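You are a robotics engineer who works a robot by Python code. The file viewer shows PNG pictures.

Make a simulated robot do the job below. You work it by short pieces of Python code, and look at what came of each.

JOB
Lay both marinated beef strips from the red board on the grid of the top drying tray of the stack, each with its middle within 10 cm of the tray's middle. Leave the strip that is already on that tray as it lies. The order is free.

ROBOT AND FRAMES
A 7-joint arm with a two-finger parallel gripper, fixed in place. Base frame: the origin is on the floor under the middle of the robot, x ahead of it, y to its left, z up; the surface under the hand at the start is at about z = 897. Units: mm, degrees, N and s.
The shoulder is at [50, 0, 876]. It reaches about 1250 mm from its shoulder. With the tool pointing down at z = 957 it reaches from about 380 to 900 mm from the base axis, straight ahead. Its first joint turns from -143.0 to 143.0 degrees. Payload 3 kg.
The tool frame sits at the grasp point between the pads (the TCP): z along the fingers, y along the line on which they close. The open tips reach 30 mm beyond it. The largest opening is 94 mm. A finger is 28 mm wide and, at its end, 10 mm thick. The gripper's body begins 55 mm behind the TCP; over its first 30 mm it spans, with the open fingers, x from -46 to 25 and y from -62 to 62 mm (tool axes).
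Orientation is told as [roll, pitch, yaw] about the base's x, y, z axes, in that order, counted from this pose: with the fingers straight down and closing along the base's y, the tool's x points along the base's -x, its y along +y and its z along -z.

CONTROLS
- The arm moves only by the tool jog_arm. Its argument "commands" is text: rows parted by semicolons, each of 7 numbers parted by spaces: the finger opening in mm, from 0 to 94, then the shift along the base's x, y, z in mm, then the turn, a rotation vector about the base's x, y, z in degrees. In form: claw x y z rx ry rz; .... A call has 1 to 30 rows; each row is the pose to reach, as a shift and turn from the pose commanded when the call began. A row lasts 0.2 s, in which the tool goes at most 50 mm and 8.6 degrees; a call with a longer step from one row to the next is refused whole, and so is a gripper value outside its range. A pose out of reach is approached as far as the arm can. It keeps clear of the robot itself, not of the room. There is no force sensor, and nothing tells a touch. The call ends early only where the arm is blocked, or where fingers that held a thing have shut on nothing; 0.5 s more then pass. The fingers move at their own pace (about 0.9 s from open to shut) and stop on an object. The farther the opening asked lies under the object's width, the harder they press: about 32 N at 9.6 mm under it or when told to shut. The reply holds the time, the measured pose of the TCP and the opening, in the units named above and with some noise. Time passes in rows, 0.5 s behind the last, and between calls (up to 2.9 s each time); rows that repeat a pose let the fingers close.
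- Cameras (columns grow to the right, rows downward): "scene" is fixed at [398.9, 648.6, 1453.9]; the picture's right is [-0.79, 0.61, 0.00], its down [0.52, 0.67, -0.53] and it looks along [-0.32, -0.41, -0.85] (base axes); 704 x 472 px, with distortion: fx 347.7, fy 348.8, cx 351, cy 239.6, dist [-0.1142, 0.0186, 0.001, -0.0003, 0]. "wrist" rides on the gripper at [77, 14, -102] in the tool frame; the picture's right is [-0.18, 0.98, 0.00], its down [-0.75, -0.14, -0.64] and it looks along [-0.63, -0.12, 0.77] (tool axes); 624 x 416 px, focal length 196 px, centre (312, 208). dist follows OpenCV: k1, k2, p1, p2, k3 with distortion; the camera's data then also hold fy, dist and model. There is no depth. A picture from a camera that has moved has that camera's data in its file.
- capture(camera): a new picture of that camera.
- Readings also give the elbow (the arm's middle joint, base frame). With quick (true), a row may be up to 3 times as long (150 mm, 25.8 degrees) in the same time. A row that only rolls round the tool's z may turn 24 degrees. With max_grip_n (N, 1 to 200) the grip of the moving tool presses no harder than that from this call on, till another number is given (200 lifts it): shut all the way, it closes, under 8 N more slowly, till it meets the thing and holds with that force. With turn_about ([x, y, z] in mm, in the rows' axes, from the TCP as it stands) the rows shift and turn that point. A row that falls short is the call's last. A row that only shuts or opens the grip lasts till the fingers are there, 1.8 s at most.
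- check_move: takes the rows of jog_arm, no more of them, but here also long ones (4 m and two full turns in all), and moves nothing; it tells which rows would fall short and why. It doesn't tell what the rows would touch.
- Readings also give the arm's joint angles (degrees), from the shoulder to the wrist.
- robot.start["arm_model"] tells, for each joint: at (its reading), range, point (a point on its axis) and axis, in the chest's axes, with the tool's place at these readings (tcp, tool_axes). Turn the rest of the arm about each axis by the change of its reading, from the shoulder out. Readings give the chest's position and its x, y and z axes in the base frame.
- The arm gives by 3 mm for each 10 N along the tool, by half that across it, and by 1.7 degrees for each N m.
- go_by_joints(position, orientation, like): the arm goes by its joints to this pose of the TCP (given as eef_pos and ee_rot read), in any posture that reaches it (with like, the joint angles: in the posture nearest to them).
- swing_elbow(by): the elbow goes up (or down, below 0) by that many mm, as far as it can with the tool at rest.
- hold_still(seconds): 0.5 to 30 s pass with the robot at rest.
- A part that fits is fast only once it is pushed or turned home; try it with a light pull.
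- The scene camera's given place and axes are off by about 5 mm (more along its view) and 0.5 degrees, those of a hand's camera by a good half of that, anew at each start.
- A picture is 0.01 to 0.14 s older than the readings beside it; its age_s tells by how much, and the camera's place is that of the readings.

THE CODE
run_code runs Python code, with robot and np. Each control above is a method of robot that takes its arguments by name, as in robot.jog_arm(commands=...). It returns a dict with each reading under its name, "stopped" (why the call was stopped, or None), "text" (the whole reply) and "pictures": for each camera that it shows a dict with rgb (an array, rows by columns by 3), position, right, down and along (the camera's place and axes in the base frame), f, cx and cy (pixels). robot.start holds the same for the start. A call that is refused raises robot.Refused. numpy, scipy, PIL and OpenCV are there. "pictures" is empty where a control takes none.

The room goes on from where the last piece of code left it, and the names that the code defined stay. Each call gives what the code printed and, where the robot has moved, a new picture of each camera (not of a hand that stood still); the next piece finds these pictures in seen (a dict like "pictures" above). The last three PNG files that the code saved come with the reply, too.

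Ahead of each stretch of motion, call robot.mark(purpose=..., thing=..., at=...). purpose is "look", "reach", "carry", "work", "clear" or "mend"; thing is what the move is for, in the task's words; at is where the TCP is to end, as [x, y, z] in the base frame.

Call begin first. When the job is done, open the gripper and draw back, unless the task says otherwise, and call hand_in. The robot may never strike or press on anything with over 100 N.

Request:
begin()

```text
The code runs in /workdir/runs/start0.
time_s: 0.0
eef_pos: [200.8, 472.9, 1155.4]
ee_rot: [0.1, -0.1, 0.0]
width: 94.1
joint angles: [-72.2, 3.3, 0.0, 22.6, -0.1, 26.6, 72.2]
elbow: [125.6, 233.1, 1498.9]
chest position: [0.9, 0.2, 961.1]
chest axes: [[1.0, 0.0004, 0.0], [-0.0004, 1.0, -0.0001], [0.0, 0.0001, 1.0]]
at 0 s; pictures: scene, wrist
```

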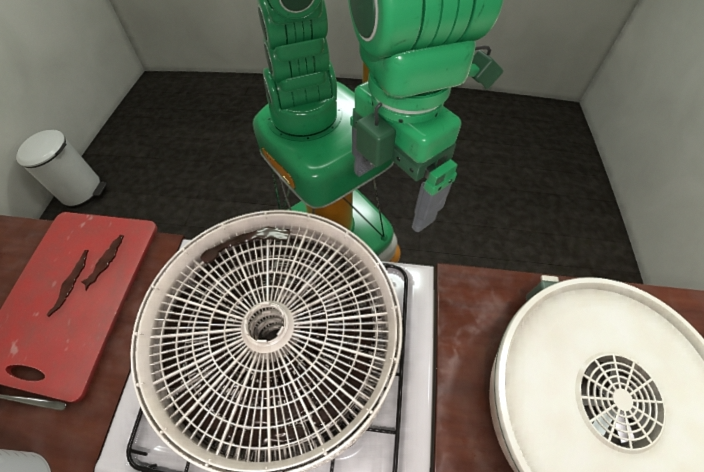

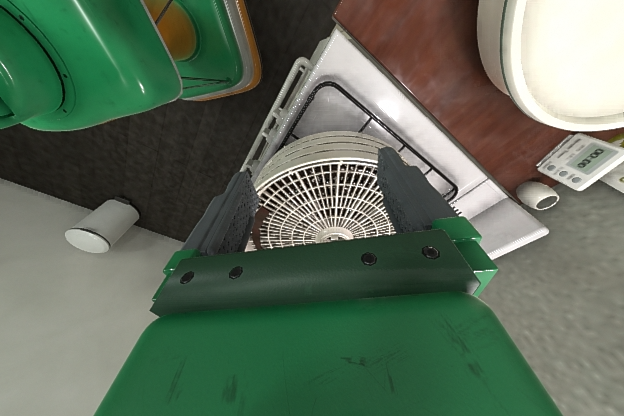

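```python
import cv2
from PIL import Image
print(robot.start.keys())
print(robot.start['text'])
print(robot.start['arm_model'])
for k,p in robot.start['pictures'].items():
    print(k,{a:b for a,b in p.items() if a!='rgb'})
S=robot.start['pictures']['scene']; W0=robot.start['pictures']['wrist']
def crop(p,x0,y0,x1,y1,s,name,grid=True):
    im=p['rgb'] if isinstance(p,dict) else p
    c=cv2.resize(np.ascontiguousarray(im[y0:y1,x0:x1]),None,fx=s,fy=s,interpolation=cv2.INTER_CUBIC)
    if grid:
        st=20 if s<8 else 10
        for x in range((x0+st-1)//st*st,x1,st):
            X=int((x-x0+.5)*s); cv2.line(c,(X,0),(X,8),(255,255,0),1); cv2.putText(c,str(x),(X-12,20),0,0.4,(255,255,0),1)
        for y in range((y0+st-1)//st*st,y1,st):
            Y=int((y-y0+.5)*s); cv2.line(c,(0,Y),(8,Y),(255,255,0),1); cv2.putText(c,str(y),(10,Y+4),0,0.4,(255,255,0),1)
    Image.fromarray(c).save(name)
crop(S,0,190,200,420,5,'a.png')
crop(S,120,190,420,472,4,'b.png')
crop(W0,200,50,500,270,4,'c.png')
```

```text
dict_keys(['stopped', 'text', 'time_s', 'eef_pos', 'ee_rot', 'width', 'joint angles', 'elbow', 'chest position', 'chest axes', 'pictures', 'arm_model'])
time_s: 0.0
eef_pos: [200.8, 472.9, 1155.4]
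ee_rot: [0.1, -0.1, 0.0]
width: 94.1
joint angles: [-72.2, 3.3, 0.0, 22.6, -0.1, 26.6, 72.2]
elbow: [125.6, 233.1, 1498.9]
chest position: [0.9, 0.2, 961.1]
chest axes: [[1.0, 0.0004, 0.0], [-0.0004, 1.0, -0.0001], [0.0, 0.0001, 1.0]]
{'at': [-72.24, 3.26, 0.05, 22.59, -0.09, 26.62, 72.22], 'range': [[-141.0, 141.0], [-24.0, 37.0], [-36.0, 36.0], [-17.0, 37.0], [-164.0, 164.0], [-39.0, 39.0], [-172.0, 172.0]], 'point': [[50.0, -0.1, -84.8], [54.2, 13.2, 163.2], [62.8, 39.6, 324.5], [125.5, 234.3, 538.9], [150.1, 311.0, 524.5], [202.1, 473.1, 390.2], [202.1, 473.1, 330.2]], 'axis': [[0.0, 0.0001, -1.0], [-2.857, 0.9153, 0.0], [0.6014, 1.877, -0.3394], [-3.8089, 1.2214, 0.0063], [0.3003, 0.9375, -0.1758], [-2.857, 0.9153, -0.0001], [0.0, 0.0, -1.0]], 'slides': [False, False, False, False, False, False, False], 'tcp': [202.1, 473.1, 195.2], 'tool_axes': [[-1.0, -0.0003, 0.0], [-0.0003, 1.0, 0.0], [0.0, 0.0, -1.0]]}
scene {'position': array([ 398.9,  648.6, 1453.9]), 'right': array([-0.7902,  0.6128,  0.    ]), 'down': array([ 0.5216,  0.6725, -0.525 ]), 'along': array([-0.3218, -0.4149, -0.8511]), 'f': 347.7, 'cx': 351.0, 'cy': 239.6, 'fy': 348.8, 'dist': array([-0.1142,  0.0186,  0.001 , -0.0003,  0.    ]), 'model': 'radial', 'age_s': 0.029}
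wrist {'position': array([ 125.5,  489.2, 1257.5]), 'right': array([ 0.1827,  0.9831, -0.0013]), 'down': array([ 0.7537, -0.1392,  0.6423]), 'along': array([ 0.6313, -0.1183, -0.7664]), 'f': 196.2, 'cx': 312.0, 'cy': 208.0, 'age_s': 0.029}
at 0 s; pictures: a.png, b.png, c.png
```

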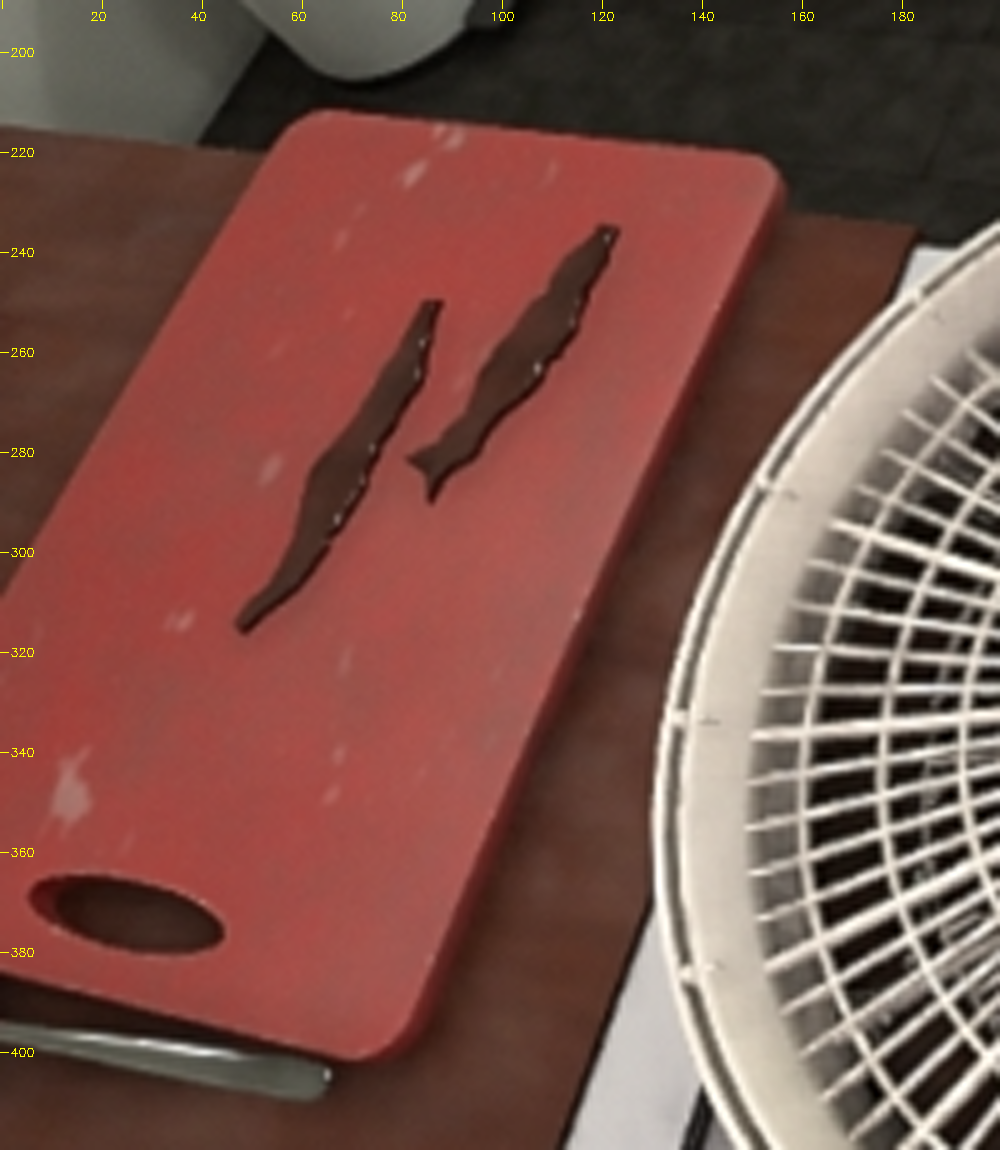

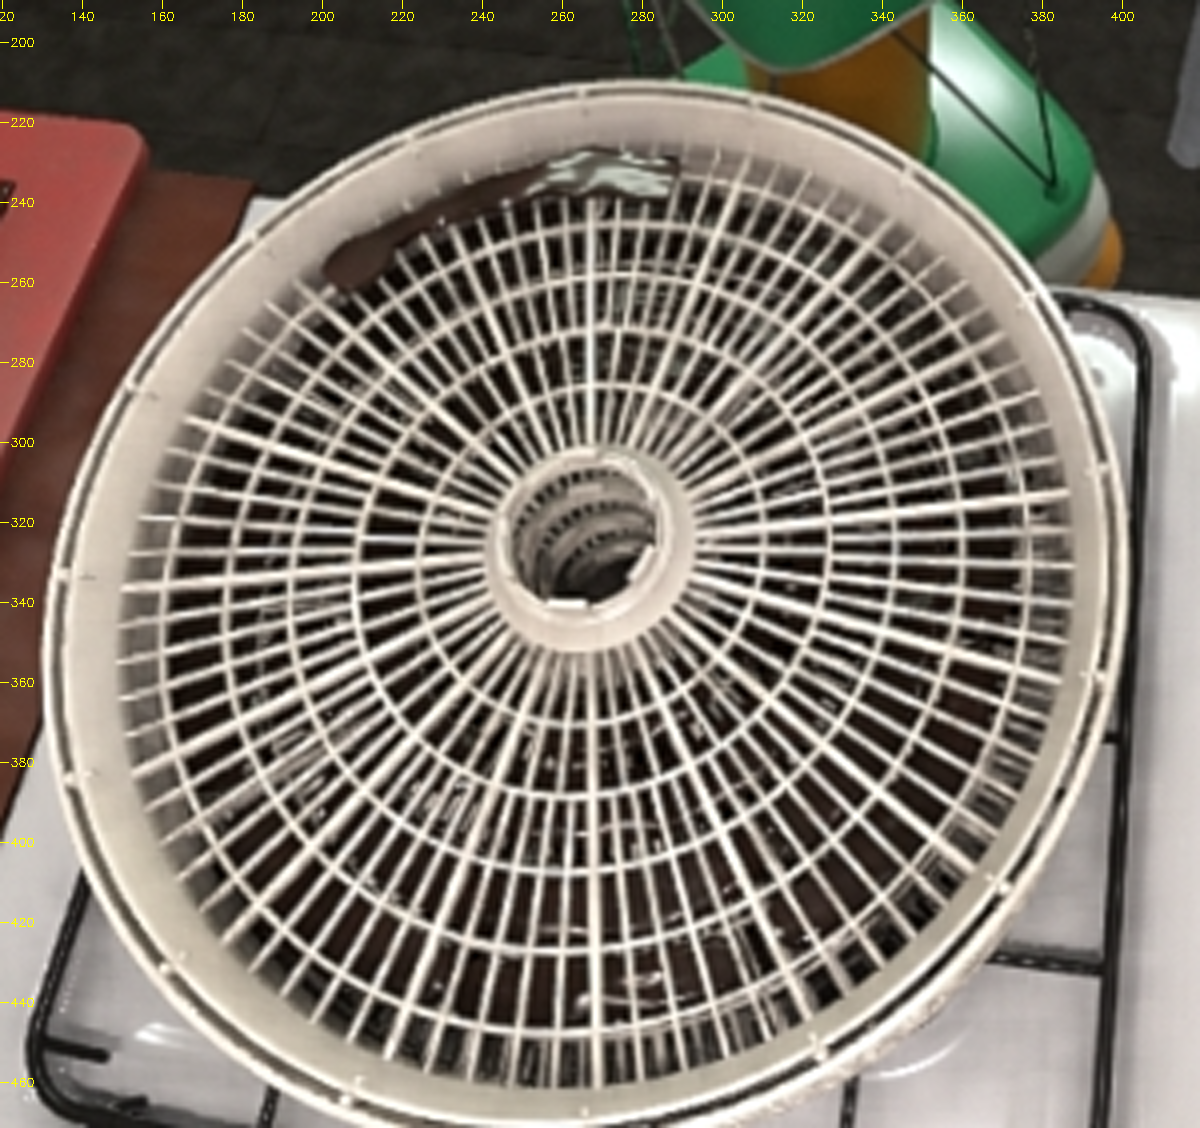

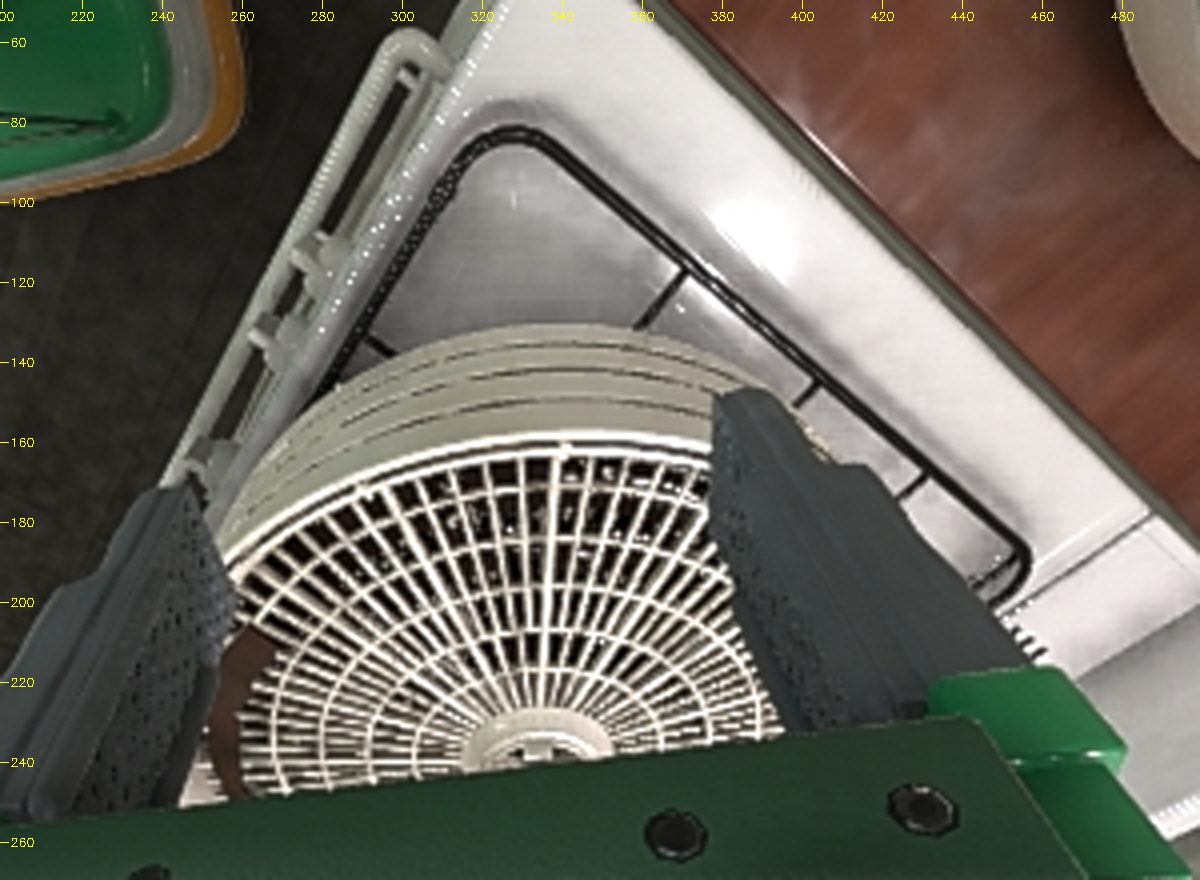

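```python
def ray(p,u,v):
    fy=p.get('fy',p['f'])
    if 'dist' in p and p['dist'] is not None:
        K=np.array([[p['f'],0,p['cx']],[0,fy,p['cy']],[0,0,1]])
        q=cv2.undistortPointsIter(np.array([[[u,v]]],float),K,np.array(p['dist'],float),None,None,(3,100,1e-10))[0,0]
    else: q=np.array([(u-p['cx'])/p['f'],(v-p['cy'])/fy])
    d=q[0]*np.array(p['right'])+q[1]*np.array(p['down'])+np.array(p['along'])
    return np.array(p['position'],float),d/np.linalg.norm(d)
def onz(p,u,v,z):
    o,d=ray(p,u,v); return o+d*(z-o[2])/d[2]
def proj(p,P):
    P=np.atleast_2d(P)-p['position']
    z=P@p['along']; x=P@p['right']/z; y=P@p['down']/z
    if 'dist' in p and p['dist'] is not None:
        k1,k2,p1,p2,k3=p['dist']; r2=x*x+y*y; g=1+k1*r2+k2*r2**2+k3*r2**3
        x,y=x*g+2*p1*x*y+p2*(r2+2*x*x),y*g+p1*(r2+2*y*y)+2*p2*x*y
    return np.stack([p['cx']+p['f']*x,p['cy']+p.get('fy',p['f'])*y],1)
def tri(*obs):
    A=np.zeros((3,3));b=np.zeros(3);R=[]
    for p,u,v in obs:
        o,d=ray(p,u,v);M=np.eye(3)-np.outer(d,d);A+=M;b+=M@o;R.append((M,o))
    X=np.linalg.solve(A,b); return X.round(1),[round(float(np.linalg.norm(M@(X-o))),1) for M,o in R]
print('strip end',tri((S,288.5,228.5),(W0,262,206)),tri((S,287.5,238.5),(W0,269,211)))
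print('stove corner',tri((S,434,266),(W0,336,27)))
print('counter corner',tri((S,438,264),(W0,333,16)))
crop(S,360,230,600,400,5,'a.png')
crop(W0,280,0,624,220,4,'c.png')
```

```text
strip end (array([ 298.9,  375.3, 1028.7]), [4.7, 4.7]) (array([ 309.3,  385.4, 1028.2]), [1.8, 1.8])
stove corner (array([115.9, 520.4, 921.3]), [1.3, 1.3])
counter corner (array([104.3, 519.3, 914. ]), [0.3, 0.3])
at 0 s; pictures: a.png, c.png
```

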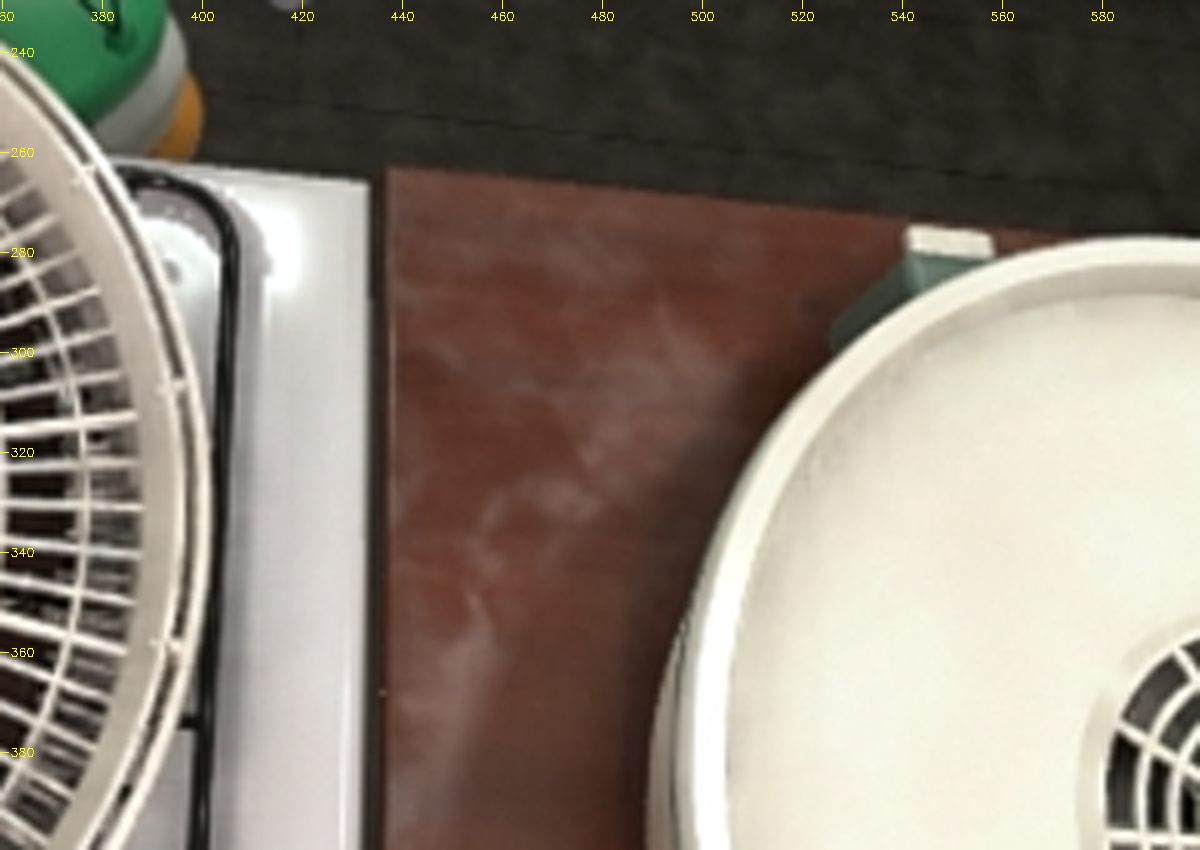

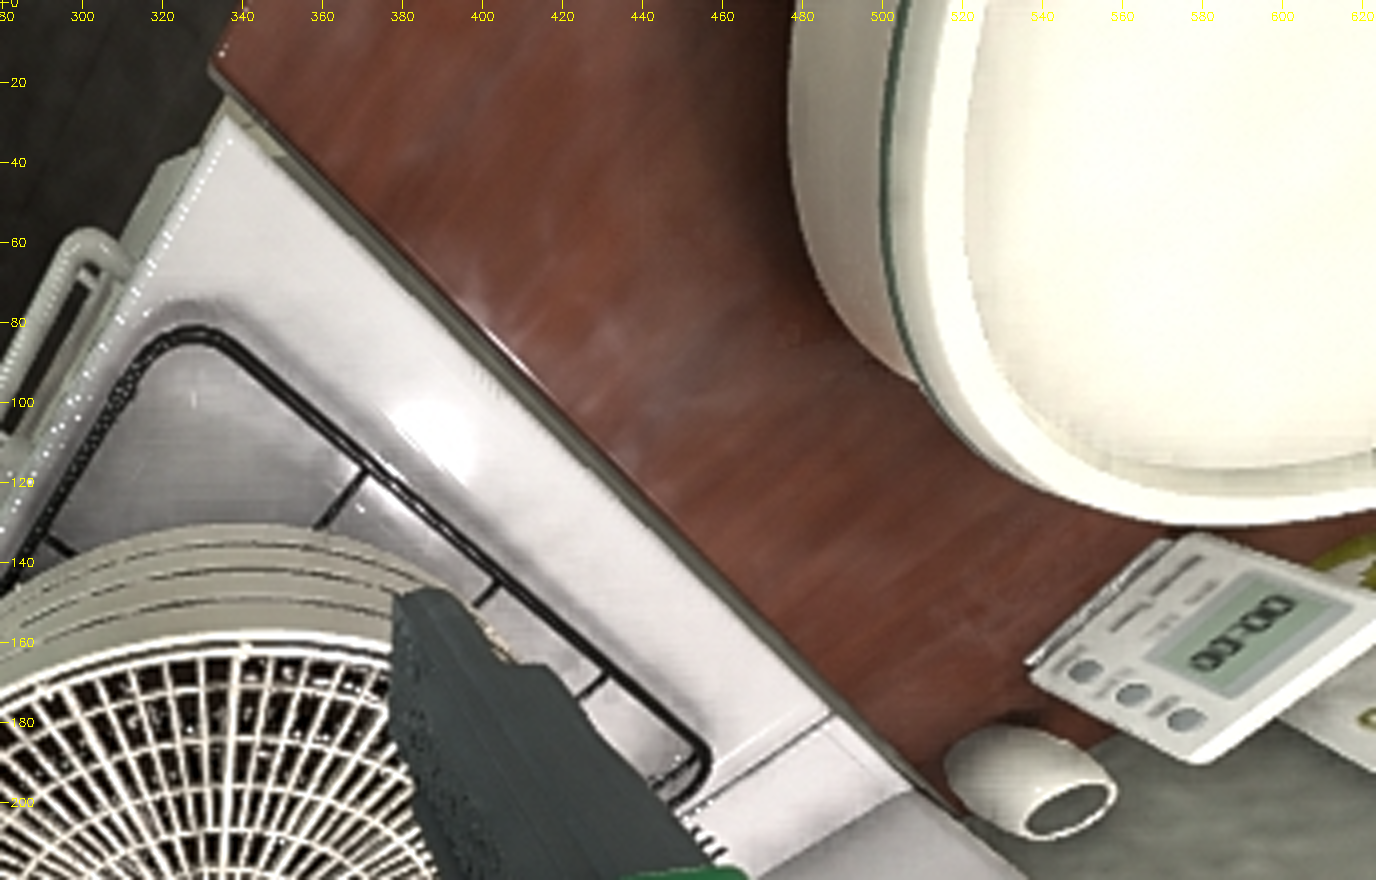

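```python
N=[(395,306.5),(394,359),(370.5,411.5),(324,452),(206,464.5),(161,432),(137,384),(135.5,333),(152.5,286),(183,248),(222,223.5),(265.5,212.5),(308.5,215),(346,231.5),(377,263.5)]
for w in [(340.8,161.5),(290.3,171.3)]:
    for n in N:
        X,e=tri((S,*n),(W0,*w))
        if e[0]<8 and 950<X[2]<1150: print(w,n,X,e)
print('stove corner',tri((S,433,266),(W0,336,28)))
print('counter corner',tri((S,437,263),(W0,332,15)))
print('grate',tri((S,400,374),(W0,371,116)),tri((S,397,432),(W0,404,144)))
def circ(P):
    A=np.c_[2*P[:,:2],np.ones(len(P))];b=(P[:,:2]**2).sum(1);s=np.linalg.lstsq(A,b,rcond=None)[0];r=np.sqrt(s[2]+s[0]**2+s[1]**2)
    return s[:2].round(1),round(r,1),(np.linalg.norm(P[:,:2]-s[:2],axis=1)-r).std().round(2)
for z in (1030,1040,1050,1060): print(z,circ(np.array([onz(S,*n,z) for n in N])))
def ortho(p,z,x0,x1,y0,y1,s,name=None,st=50):
    # picture: right=+x, up=+y
    xs=np.arange(x0,x1,1/s);ys=np.arange(y1,y0,-1/s);X,Y=np.meshgrid(xs,ys)
    P=np.stack([X.ravel(),Y.ravel(),np.full(X.size,z)],1)
    uv=proj(p,P); uv[(P-p['position'])@p['along']<1]=-10
    uv=uv.astype(np.float32).reshape(X.shape+(2,))
    im=cv2.remap(p['rgb'],uv[...,0],uv[...,1],cv2.INTER_CUBIC)
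    for x in range(int(np.ceil(x0/st)*st),int(x1),st):
        for y in range(int(np.ceil(y0/st)*st),int(y1),st):
            cv2.drawMarker(im,(int((x-x0)*s),int((y1-y)*s)),(0,255,255),cv2.MARKER_CROSS,7)
        cv2.putText(im,str(x),(int((x-x0)*s)-12,12),0,0.4,(255,255,0),1)
    for y in range(int(np.ceil(y0/st)*st),int(y1),st): cv2.putText(im,str(y),(2,int((y1-y)*s)+4),0,0.4,(255,255,0),1)
    if name: Image.fromarray(im).save(name)
    return im
ortho(S,920,350,900,-150,450,1.8,'a.png');ortho(S,1028,150,650,250,750,2,'b.png');
```

```text
(340.8, 161.5) (377, 263.5) [ 238.4  501.1 1043.2] [2.1, 2.1]
(290.3, 171.3) (346, 231.5) [ 240.6  437.4 1043.5] [3.4, 3.4]
stove corner (array([117.2, 519.8, 921.6]), [1.8, 1.8])
counter corner (array([103.7, 517.5, 913.9]), [1.1, 1.1])
grate (array([262.1, 601.1, 804.3]), [10.1, 10.1]) (array([331.2, 670.3, 822.5]), [9.1, 9.1])
1030 (array([399.5, 468.7]), np.float64(168.9), np.float64(0.71))
1040 (array([399.5, 473. ]), np.float64(164.9), np.float64(0.69))
1050 (array([399.5, 477.2]), np.float64(160.9), np.float64(0.67))
1060 (array([399.5, 481.5]), np.float64(157.0), np.float64(0.66))
at 0 s; pictures: a.png, b.png
```

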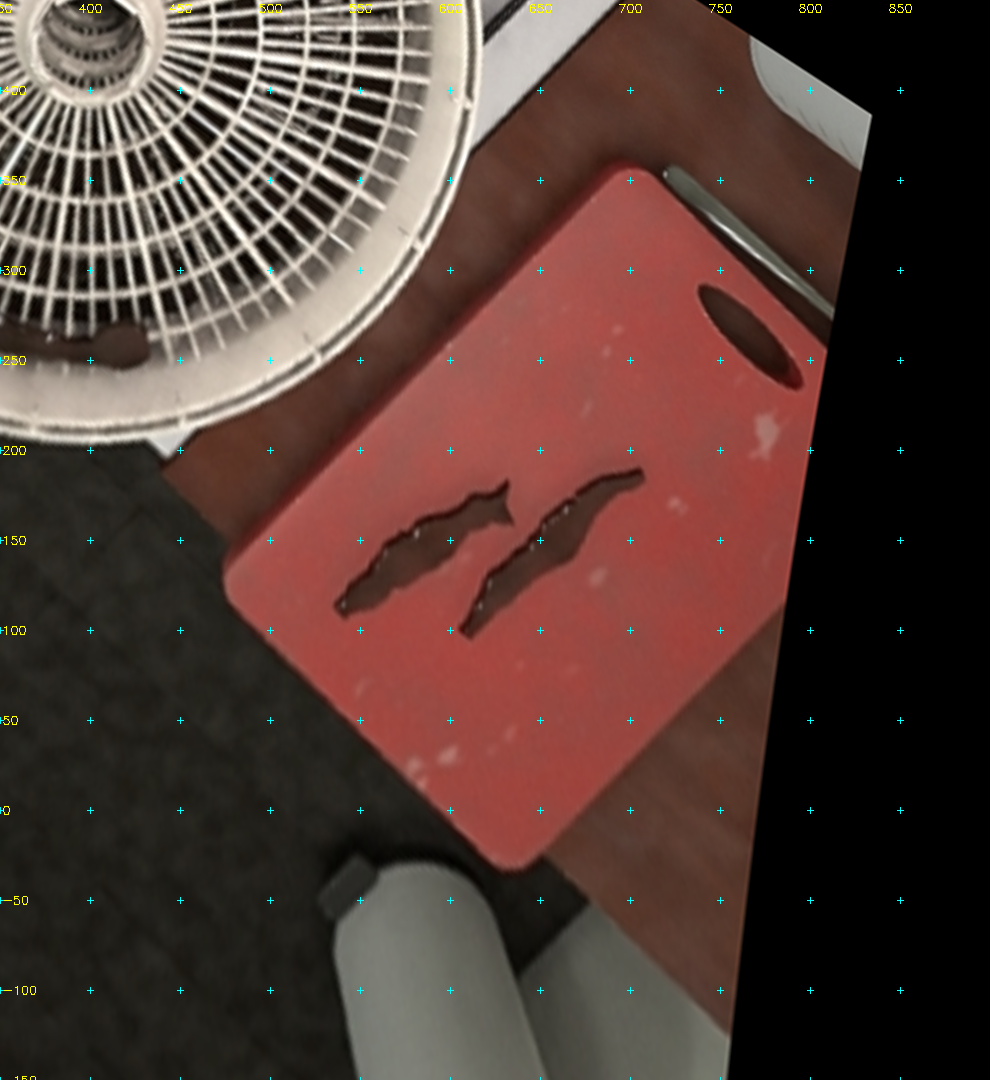

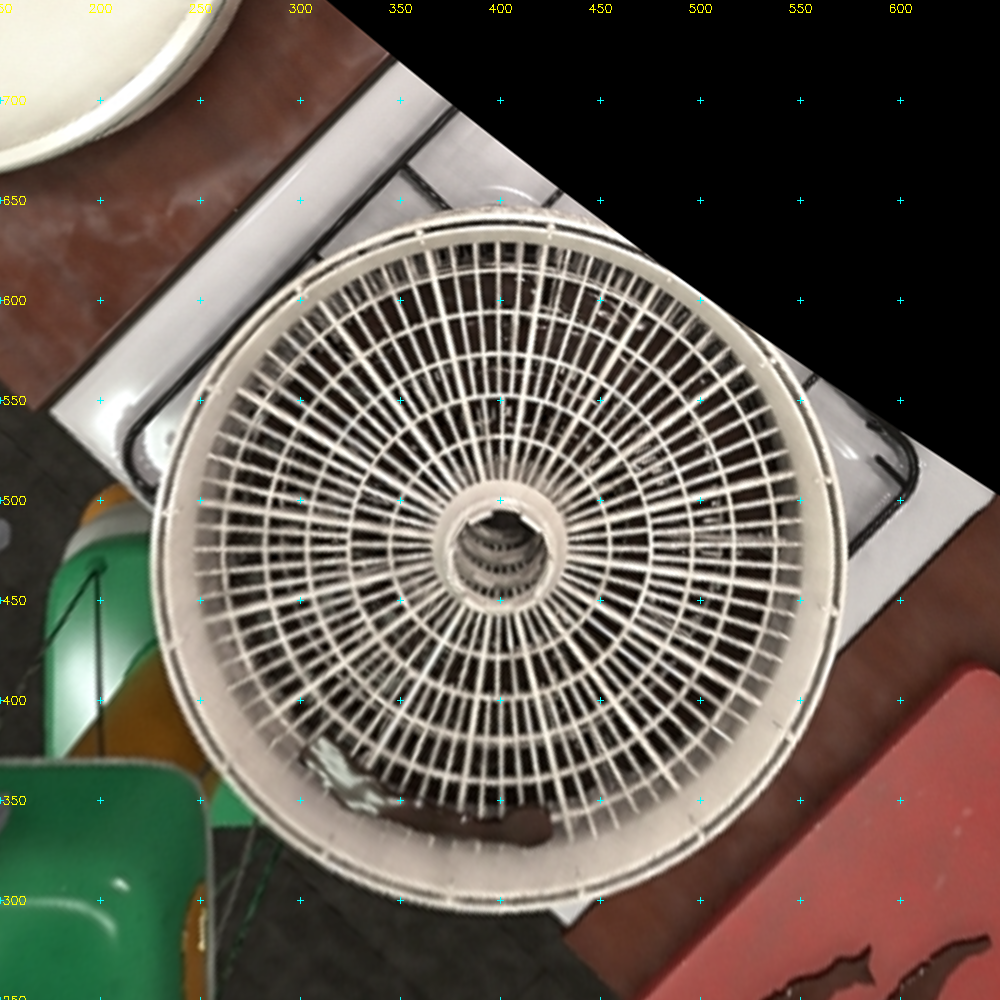

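```python
from scipy.spatial.transform import Rotation as Rot
from scipy.interpolate import PchipInterpolator
cmd={'p':np.array([200.8,472.9,1155.4]),'R':Rot.identity(),'w':94.}
def Ryaw(y,pitch=0): return Rot.from_euler('z',y,degrees=True)*Rot.from_euler('y',pitch,degrees=True)
def plan(wps,v=40,vr=7,nmin=2):
    # wps: list of (pos,R,width); smooth path with eased ends
    Q=[np.r_[cmd['w'],0,0,0,0,0,0]]
    for p,R,w in wps: Q.append(np.r_[w,np.array(p)-cmd['p'],(R*cmd['R'].inv()).as_rotvec(degrees=True)])
    Q=np.array(Q);d=np.diff(Q,axis=0)
    c=np.maximum(np.maximum(np.linalg.norm(d[:,1:4],axis=1)/v,np.linalg.norm(d[:,4:],axis=1)/vr),1e-3)
    s=np.r_[0,np.cumsum(c)];f=PchipInterpolator(s,Q)
    n=max(nmin,int(np.ceil(s[-1]))+2)
    wt=np.minimum(1,np.minimum(np.arange(n)+.8,n-np.arange(n)-.4)/2.6)
    return f(np.cumsum(wt)/wt.sum()*s[-1])
def txt(rows): return '; '.join(' '.join('%.2f'%x for x in np.r_[np.clip(r[0],0,94),r[1:]]) for r in rows)
def go(rows,**kw):
    r=robot.jog_arm(commands=txt(rows),**kw)
    e=rows[-1]; cmd['p']=cmd['p']+e[1:4];cmd['R']=Rot.from_rotvec(e[4:],degrees=True)*cmd['R'];cmd['w']=float(e[0])
    print(r['text']);print('stopped',r['stopped'],'cmd',cmd['p']);return r
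rows=plan([([470,240,1135],Ryaw(23),58),([585,143,1025],Ryaw(32),46)])
print(rows.round(0));c=robot.check_move(commands=txt(rows));print(c['text'])
```

```text
[[  93.   10.   -9.   -0.    0.    0.    1.]
 [  89.   33.  -29.   -0.    0.    0.    3.]
 [  85.   65.  -56.   -1.    0.    0.    6.]
 [  80.   96.  -84.   -2.    0.    0.    8.]
 [  76.  126. -110.   -4.    0.    0.   11.]
 [  72.  156. -135.   -6.    0.    0.   14.]
 [  68.  184. -160.   -9.    0.    0.   16.]
 [  65.  213. -184.  -12.    0.    0.   18.]
 [  61.  240. -208.  -16.    0.    0.   21.]
 [  58.  267. -231.  -20.    0.    0.   23.]
 [  55.  293. -253.  -29.    0.    0.   25.]
 [  53.  318. -274.  -48.    0.    0.   27.]
 [  50.  342. -294.  -75.    0.    0.   29.]
 [  48.  365. -314. -104.    0.    0.   31.]
 [  46.  379. -326. -123.    0.    0.   32.]
 [  46.  384. -330. -130.    0.    0.   32.]]
every row is in reach
at 0 s; pictures: scene, wrist
```

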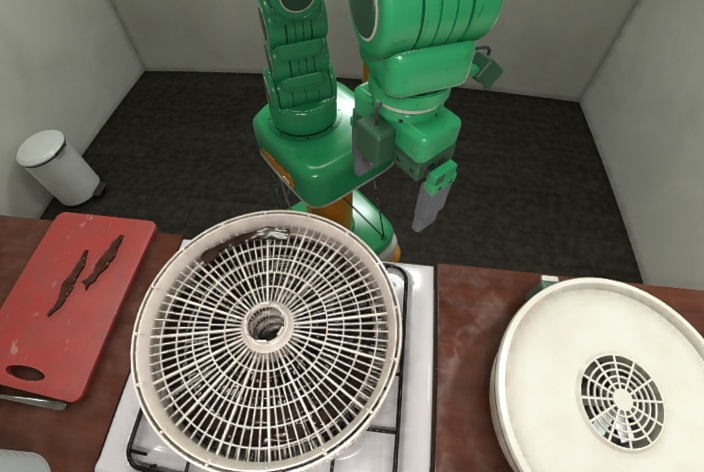

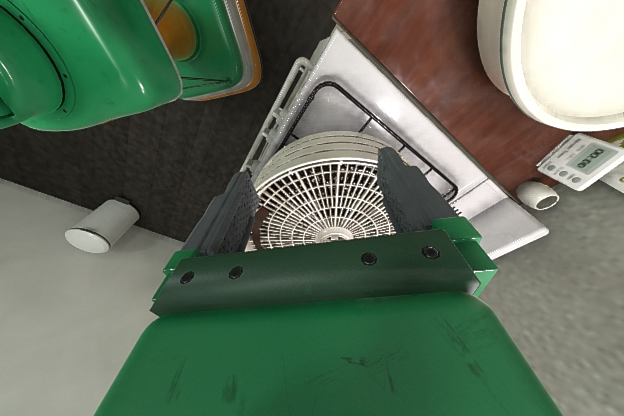

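```python
Sav=dict(S); Sav['rgb']=np.mean([robot.capture(camera='scene')['pictures']['scene']['rgb'] for _ in range(3)],0).astype(np.uint8)
robot.mark(purpose='reach',thing='first marinated beef strip',at=[585,143,1025])
r=go(rows)
```

```text
time_s: 3.6
eef_pos: [585.3, 143.8, 1027.1]
ee_rot: [0.1, 0.3, 32.0]
width: 46.1
joint angles: [-36.3, 5.6, 22.2, 22.6, -44.4, 24.4, 4.6]
elbow: [393.7, 2.0, 1396.9]
joints allow a turn about the tool's z of: [210.0, -180.0]
chest position: [1.0, 0.1, 961.1]
chest axes: [[1.0, 0.0004, -0.0001], [-0.0004, 1.0, 0.0], [0.0001, 0.0, 1.0]]
stopped None cmd [ 585.  143. 1025.]
at 4 s; pictures: scene, wrist
```

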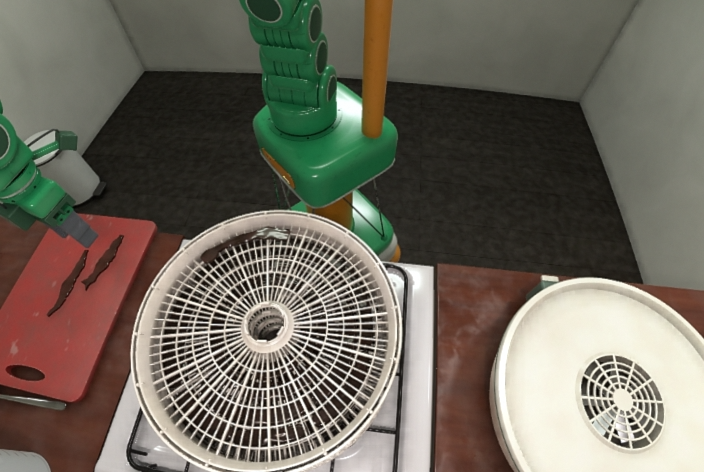

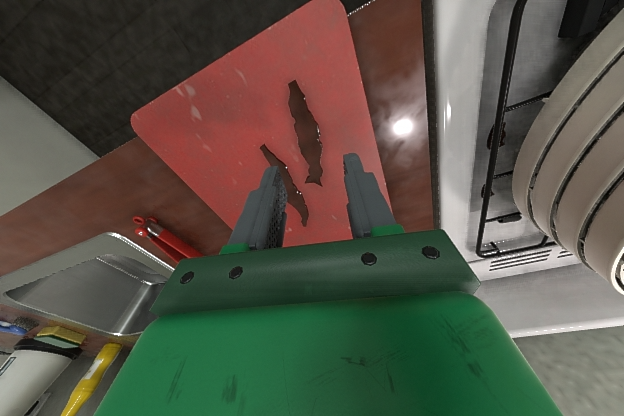

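```python
def avg(cam,n=4):
    L=[robot.capture(camera=cam)['pictures'][cam] for _ in range(n)]
    p=dict(L[-1]);p['rgb']=np.mean([l['rgb'] for l in L],0).round().astype(np.uint8)
    for k in('position','right','down','along'): p[k]=np.mean([l[k] for l in L],0)
    return p
W1=avg('wrist');S1=avg('scene')
print({a:b for a,b in W1.items() if a!='rgb'})
crop(W1,240,70,380,240,7,'a.png');crop(S1,30,200,140,325,9,'b.png')
a=ortho(W1,920,480,740,50,250,3);b=ortho(S1,920,480,740,50,250,3);Image.fromarray(np.vstack([a,b])).save('c.png')
```

```text
{'position': array([ 513.1,  116.1, 1128.7]), 'right': array([-0.3636,  0.9316,  0.0012]), 'down': array([0.7162, 0.2788, 0.6398]), 'along': array([ 0.5957,  0.2334, -0.7686]), 'f': 196.2, 'cx': 312.0, 'cy': 208.0, 'age_s': 0.046}
at 4 s; pictures: a.png, b.png, c.png
```

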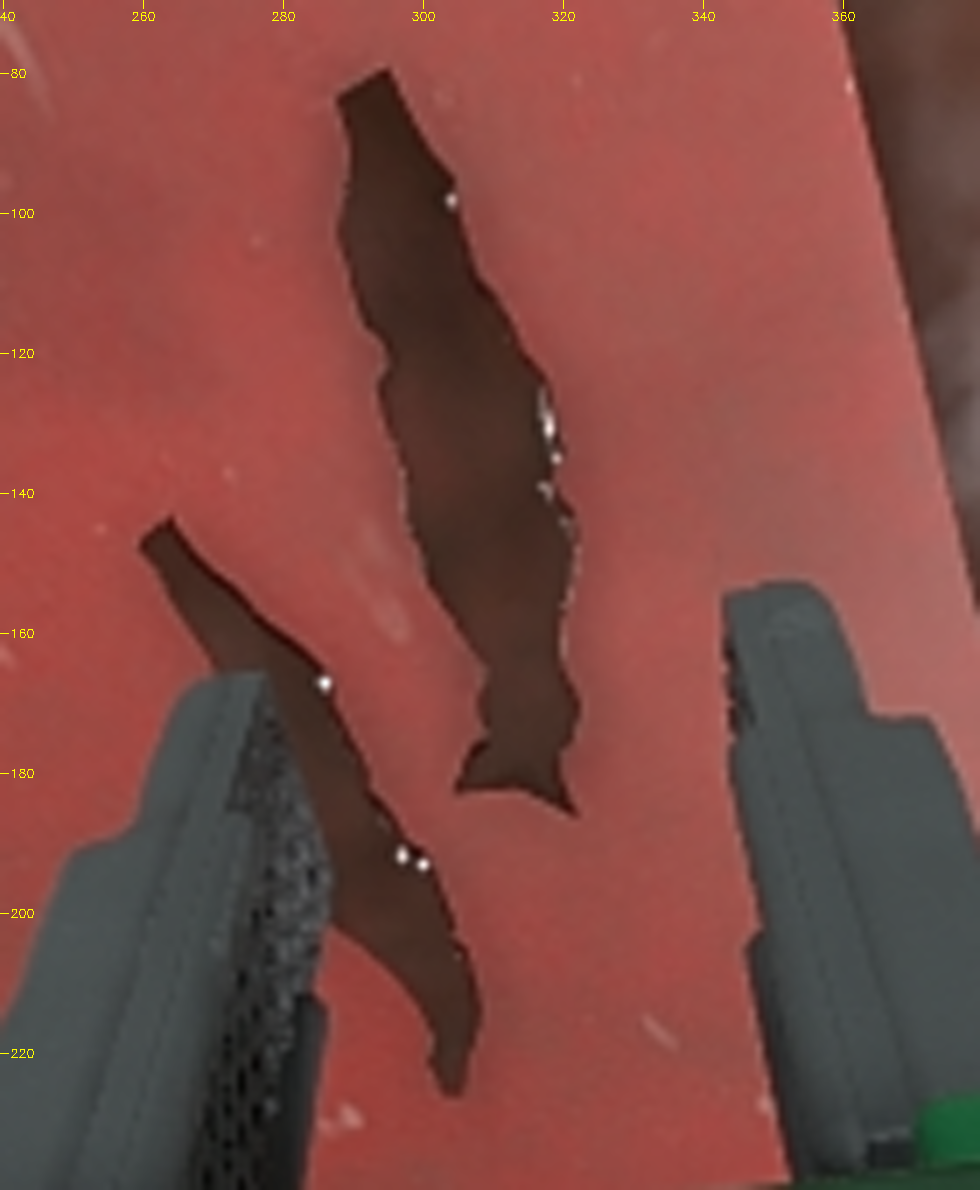

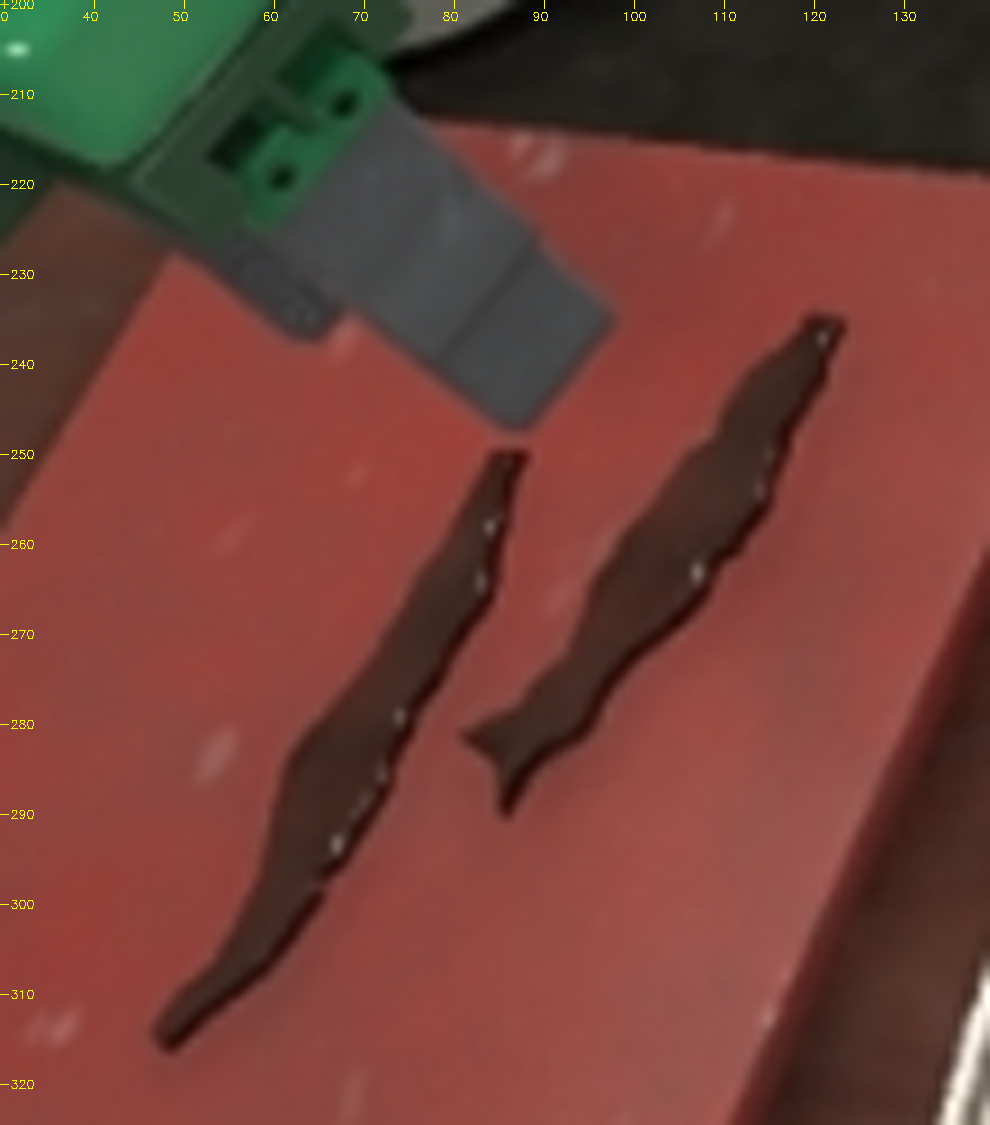

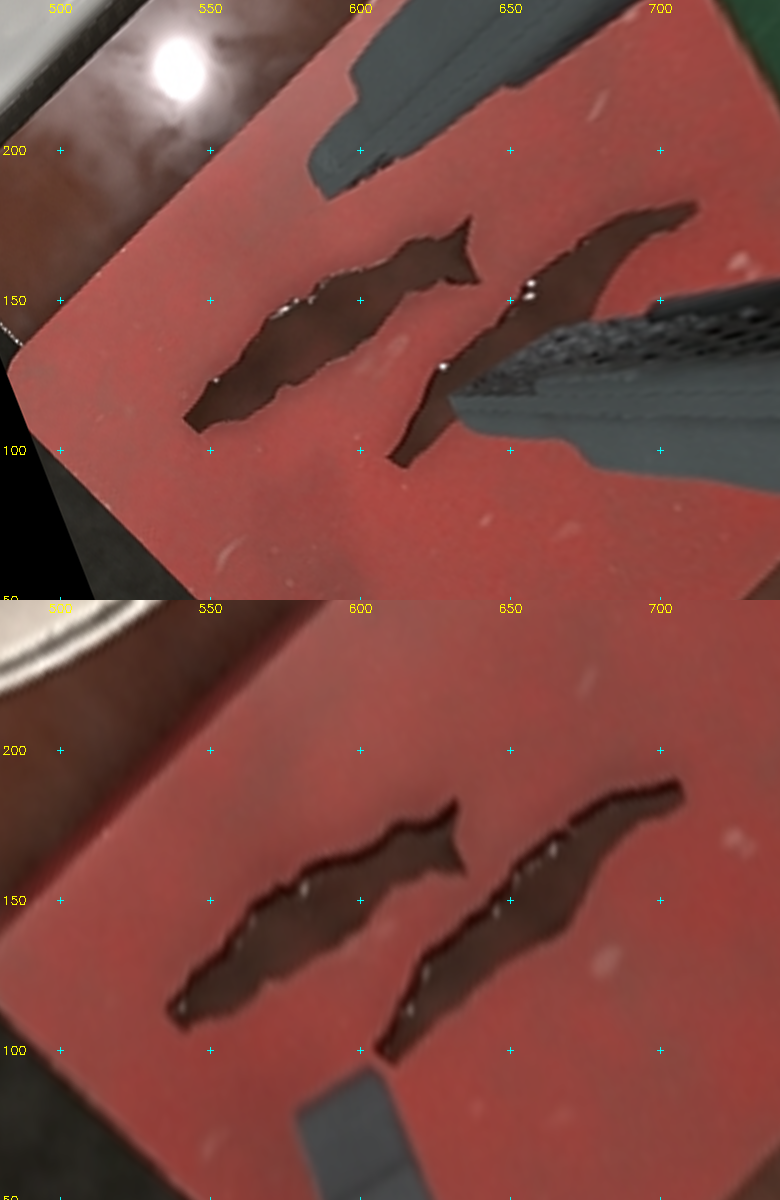

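```python
T0=np.diag([-1.,1,-1])
def toolR(r): return Rot.from_euler('xyz',r['ee_rot'],degrees=True).as_matrix()@T0
def tw(r,q): return np.array(r['eef_pos'])+np.atleast_2d(q)@toolR(r).T
r1=robot.capture(camera='wrist');print(r1['text'])
r1=r if 'eef_pos' not in r1 else r1
print(proj(S1,tw(r1,[[14,33,30],[-14,33,30],[-14,-23,30]])).round(1))
print(proj(W1,tw(r1,[[14,23,30],[14,-23,30],[-14,-23,30]])).round(1))
print(proj(W0,tw(robot.start,[[14,47,30],[14,-47,30],[-14,-47,30],[-14,47,30]])).round(1))
print(proj(S,tw(robot.start,[[14,57,30],[-14,57,30],[-14,47,30],[14,-47,30],[-14,-47,30]])).round(1))
M=[((80.5,281),(304.3,182.7)),((85.7,290),(322,186)),((119,234.7),(287.7,83.3)),((123.3,235.3),(295,79.3)),((84.3,249.7),(259.3,147)),((88.2,249.8),(264,143.5)),((46.5,314),(303,226)),((54,283.5),(289,229))]
for a,b in M: print(tri((S1,*a),(W1,*b)))
crop(Sav,340,130,470,250,8,'a.png');crop(W1,120,0,420,260,4,'b.png')
```

```text
taken
[[ 96.5 237.3]
 [ 85.4 251.2]
 [ 62.5 241. ]]
[[339.4 153.4]
 [277.  164.3]
 [287.1 194.6]]
[[371.9 146.3]
 [244.4 168.3]
 [257.7 197.6]
 [371.6 180.3]]
[[433.5 223.9]
 [415.9 236.6]
 [409.8 230.6]
 [375.4 170.4]
 [358.2 180.6]]
(array([638.3, 155.9, 918.7]), [2.2, 2.2])
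(array([635.6, 178.9, 917. ]), [2.3, 2.3])
(array([544.2, 105.3, 919.1]), [1.9, 1.9])
(array([538.6, 110.4, 917.1]), [2.5, 2.5])
(array([612.9,  94. , 919.8]), [1.7, 1.7])
(array([607.2,  97.8, 918.5]), [2.1, 2.1])
(array([711. , 180.2, 918.6]), [2.1, 2.1])
(array([673.6, 155.6, 956.5]), [11.2, 11.2])
at 4 s; pictures: a.png, b.png
```

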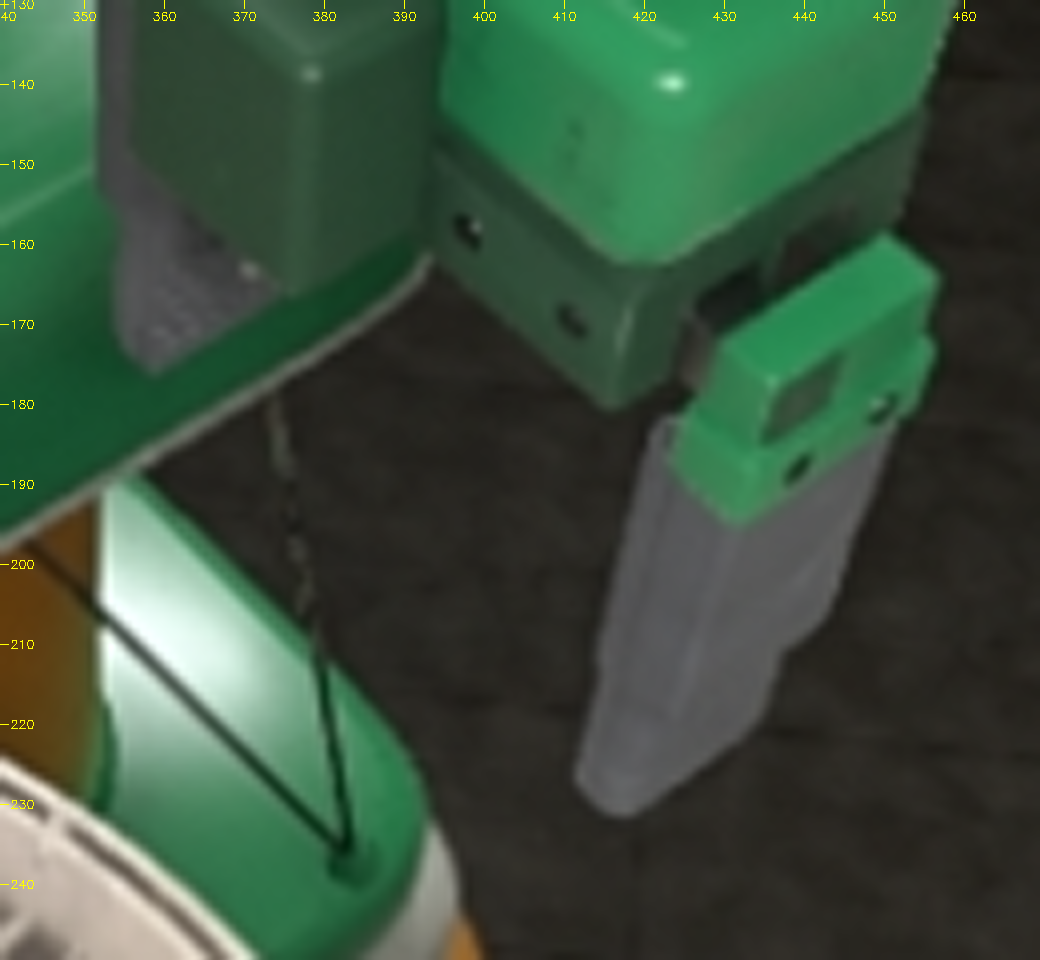

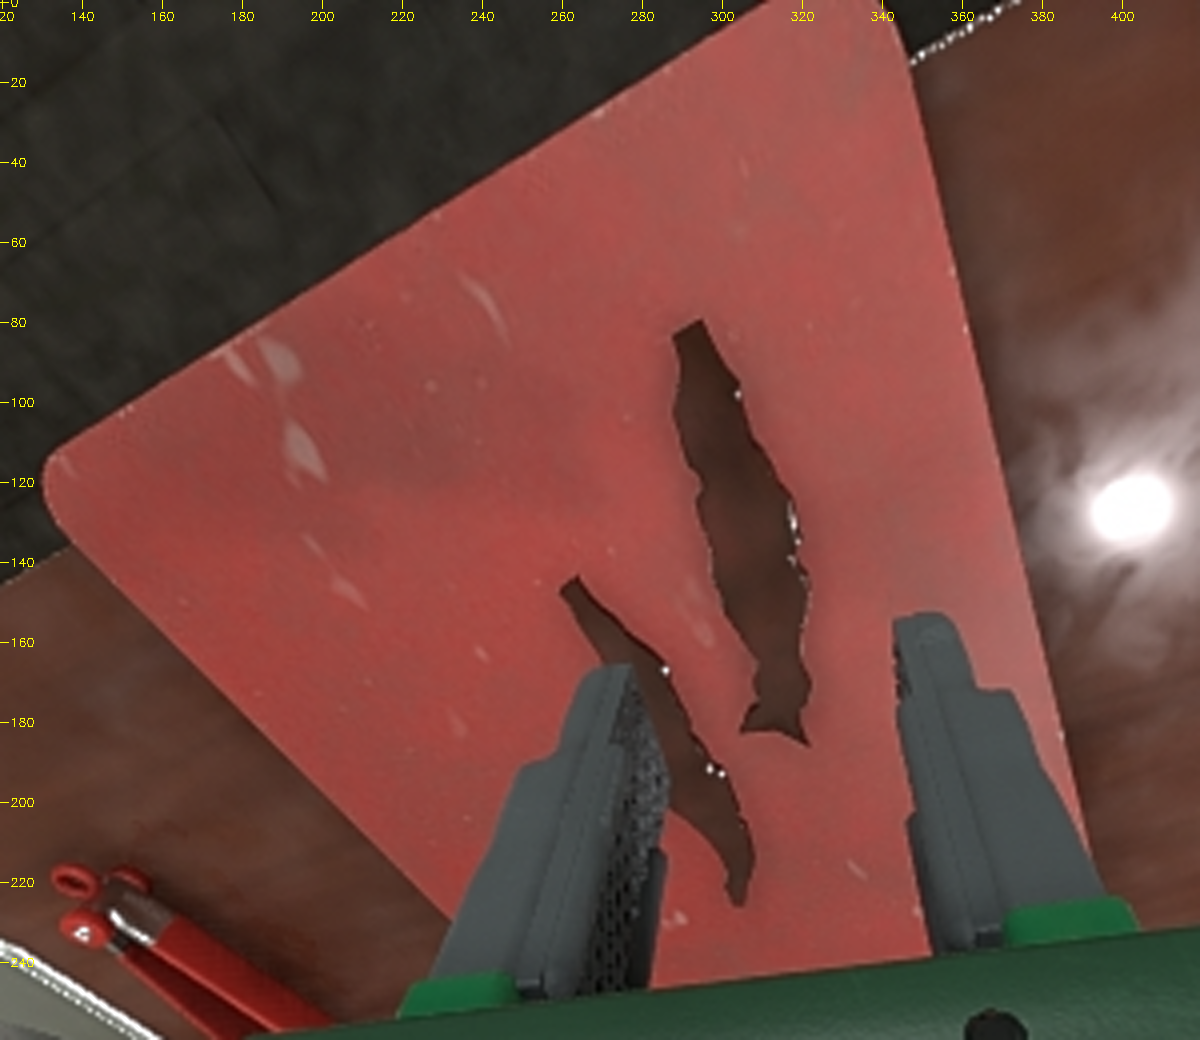

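```python
from scipy.optimize import least_squares
def corr(p,e):
    B=np.stack([p['right'],p['down'],p['along']],1); u,_,vt=np.linalg.svd(B);B=u@vt
    q=dict(p);q['position']=p['position']+B@e[:3];B=B@Rot.from_rotvec(e[3:6],degrees=True).as_matrix()
    q['right'],q['down'],q['along']=B.T;return q
r0=robot.start
known=[(S1,r0,(14,57,30),(434,219.5)),(S1,r0,(-14,57,30),(416.5,232.5)),(S1,r0,(-14,47,30),(411,227)),(S1,r0,(-14,-47,30),(358.5,177)),
 (S1,r,(14,33,30),(98.3,234.7)),(S1,r,(-14,33,30),(87,248.3)),(S1,r,(-14,-23,30),(63.7,238.3)),
 (W1,r,(14,23,30),(342.7,154.3)),(W1,r,(14,-23,30),(277.5,165.3)),(W1,r,(-14,-23,30),(287.3,195.5)),
 (W0,r0,(14,47,30),(377.6,148)),(W0,r0,(14,-47,30),(246.5,170)),(W0,r0,(-14,-47,30),(259,199))]
pts=[[(S1,a),(W1,b)] for a,b in M[:7]]+[[(S1,a),(W1,b)] for a,b in [((82.5,224.3),(195.7,112.5)),((90.5,217),(190,90.5)),((35.5,314),(287,229)),((110,224),(241,75)),((69,322),(333.5,216.5))]]
pts+=[[(S1,a),(W0,b)] for a,b in [((377,263.5),(340.8,161.5)),((346,231.5),(290.3,171.3)),((287.5,238.5),(269,211)),((433,266),(336,28)),((437,263),(332,15))]]
def C(p,x): return corr(p,x[:6] if 'dist' in p else x[6:12])
def solve():
    def res(x):
        o=[x[:12]/np.array([4,4,7,.4,.4,.4,2.5,2.5,3.5,.3,.3,.3]),x[12:15]/np.array([.7,1.2,.7])]
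        for p,rr,q,uv in known:
            q=np.array(q,float);q=q+np.array([np.sign(q[0])*x[12],np.sign(q[1])*x[13]*(abs(q[1]) not in(33,57)),x[14]])
            o.append((proj(C(p,x),tw(rr,q))[0]-uv)/.8)
        for i,ob in enumerate(pts):
            for p,uv in ob:o.append((proj(C(p,x),x[15+3*i:18+3*i])[0]-uv)/.7)
        return np.concatenate(o)
    x0=np.r_[np.zeros(15),np.concatenate([tri(*[(p,*uv) for p,uv in ob])[0] for ob in pts])]
    s=least_squares(res,x0,loss='soft_l1');sd=np.sqrt(np.diag(np.linalg.inv(s.jac.T@s.jac)))
    np.set_printoptions(suppress=True,linewidth=160)
    print(s.x[:15].round(2),'rms',np.sqrt((s.fun**2).mean()));print(np.c_[s.x[15:].reshape(-1,3),sd[15:].reshape(-1,3)].round(1));return s.x
X=solve()
a=ortho(C(W1,X),918,480,740,50,250,3,st=25);b=ortho(C(S1,X),918,480,740,50,250,3,st=25);Image.fromarray(np.vstack([a,b])).save('c.png')
```

```text
[-0.24  1.09 -2.45 -0.5  -0.09  0.18 -1.38 -1.01  1.25  0.04 -0.2  -0.12 -0.1   0.84 -0.07] rms 0.4393803039940844
[[ 644.1  154.5  912.5    1.3    1.     2.1]
 [ 641.3  178.   911.1    1.2    1.     2. ]
 [ 547.8  103.2  912.7    0.9    1.     2.9]
 [ 542.4  108.5  910.8    0.9    1.     2.6]
 [ 618.5   90.9  912.3    1.4    1.2    2.7]
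 [ 612.9   94.9  911.1    1.3    1.1    2.7]
 [ 718.   179.1  912.9    1.5    1.2    2.1]
 [ 607.5   21.8  908.6    1.7    2.3    3.9]
 [ 587.3   17.8  911.5    1.6    2.6    4.2]
 [ 740.8  159.5  905.8    1.7    1.3    2.2]
 [ 557.7   60.7  908.5    1.     1.5    3.3]
 [ 687.5  216.8  907.5    1.3    1.2    2. ]
 [ 240.4  500.8 1034.9    0.9    0.9    1.9]
 [ 242.3  435.7 1035.4    1.4    1.8    2.8]
 [ 312.3  382.6 1020.6    1.     1.4    2.2]
 [ 115.1  519.9  904.3    1.5    1.4    4.3]
 [ 101.2  517.2  895.8    1.7    1.4    4.6]]
at 4 s; pictures: c.png
```

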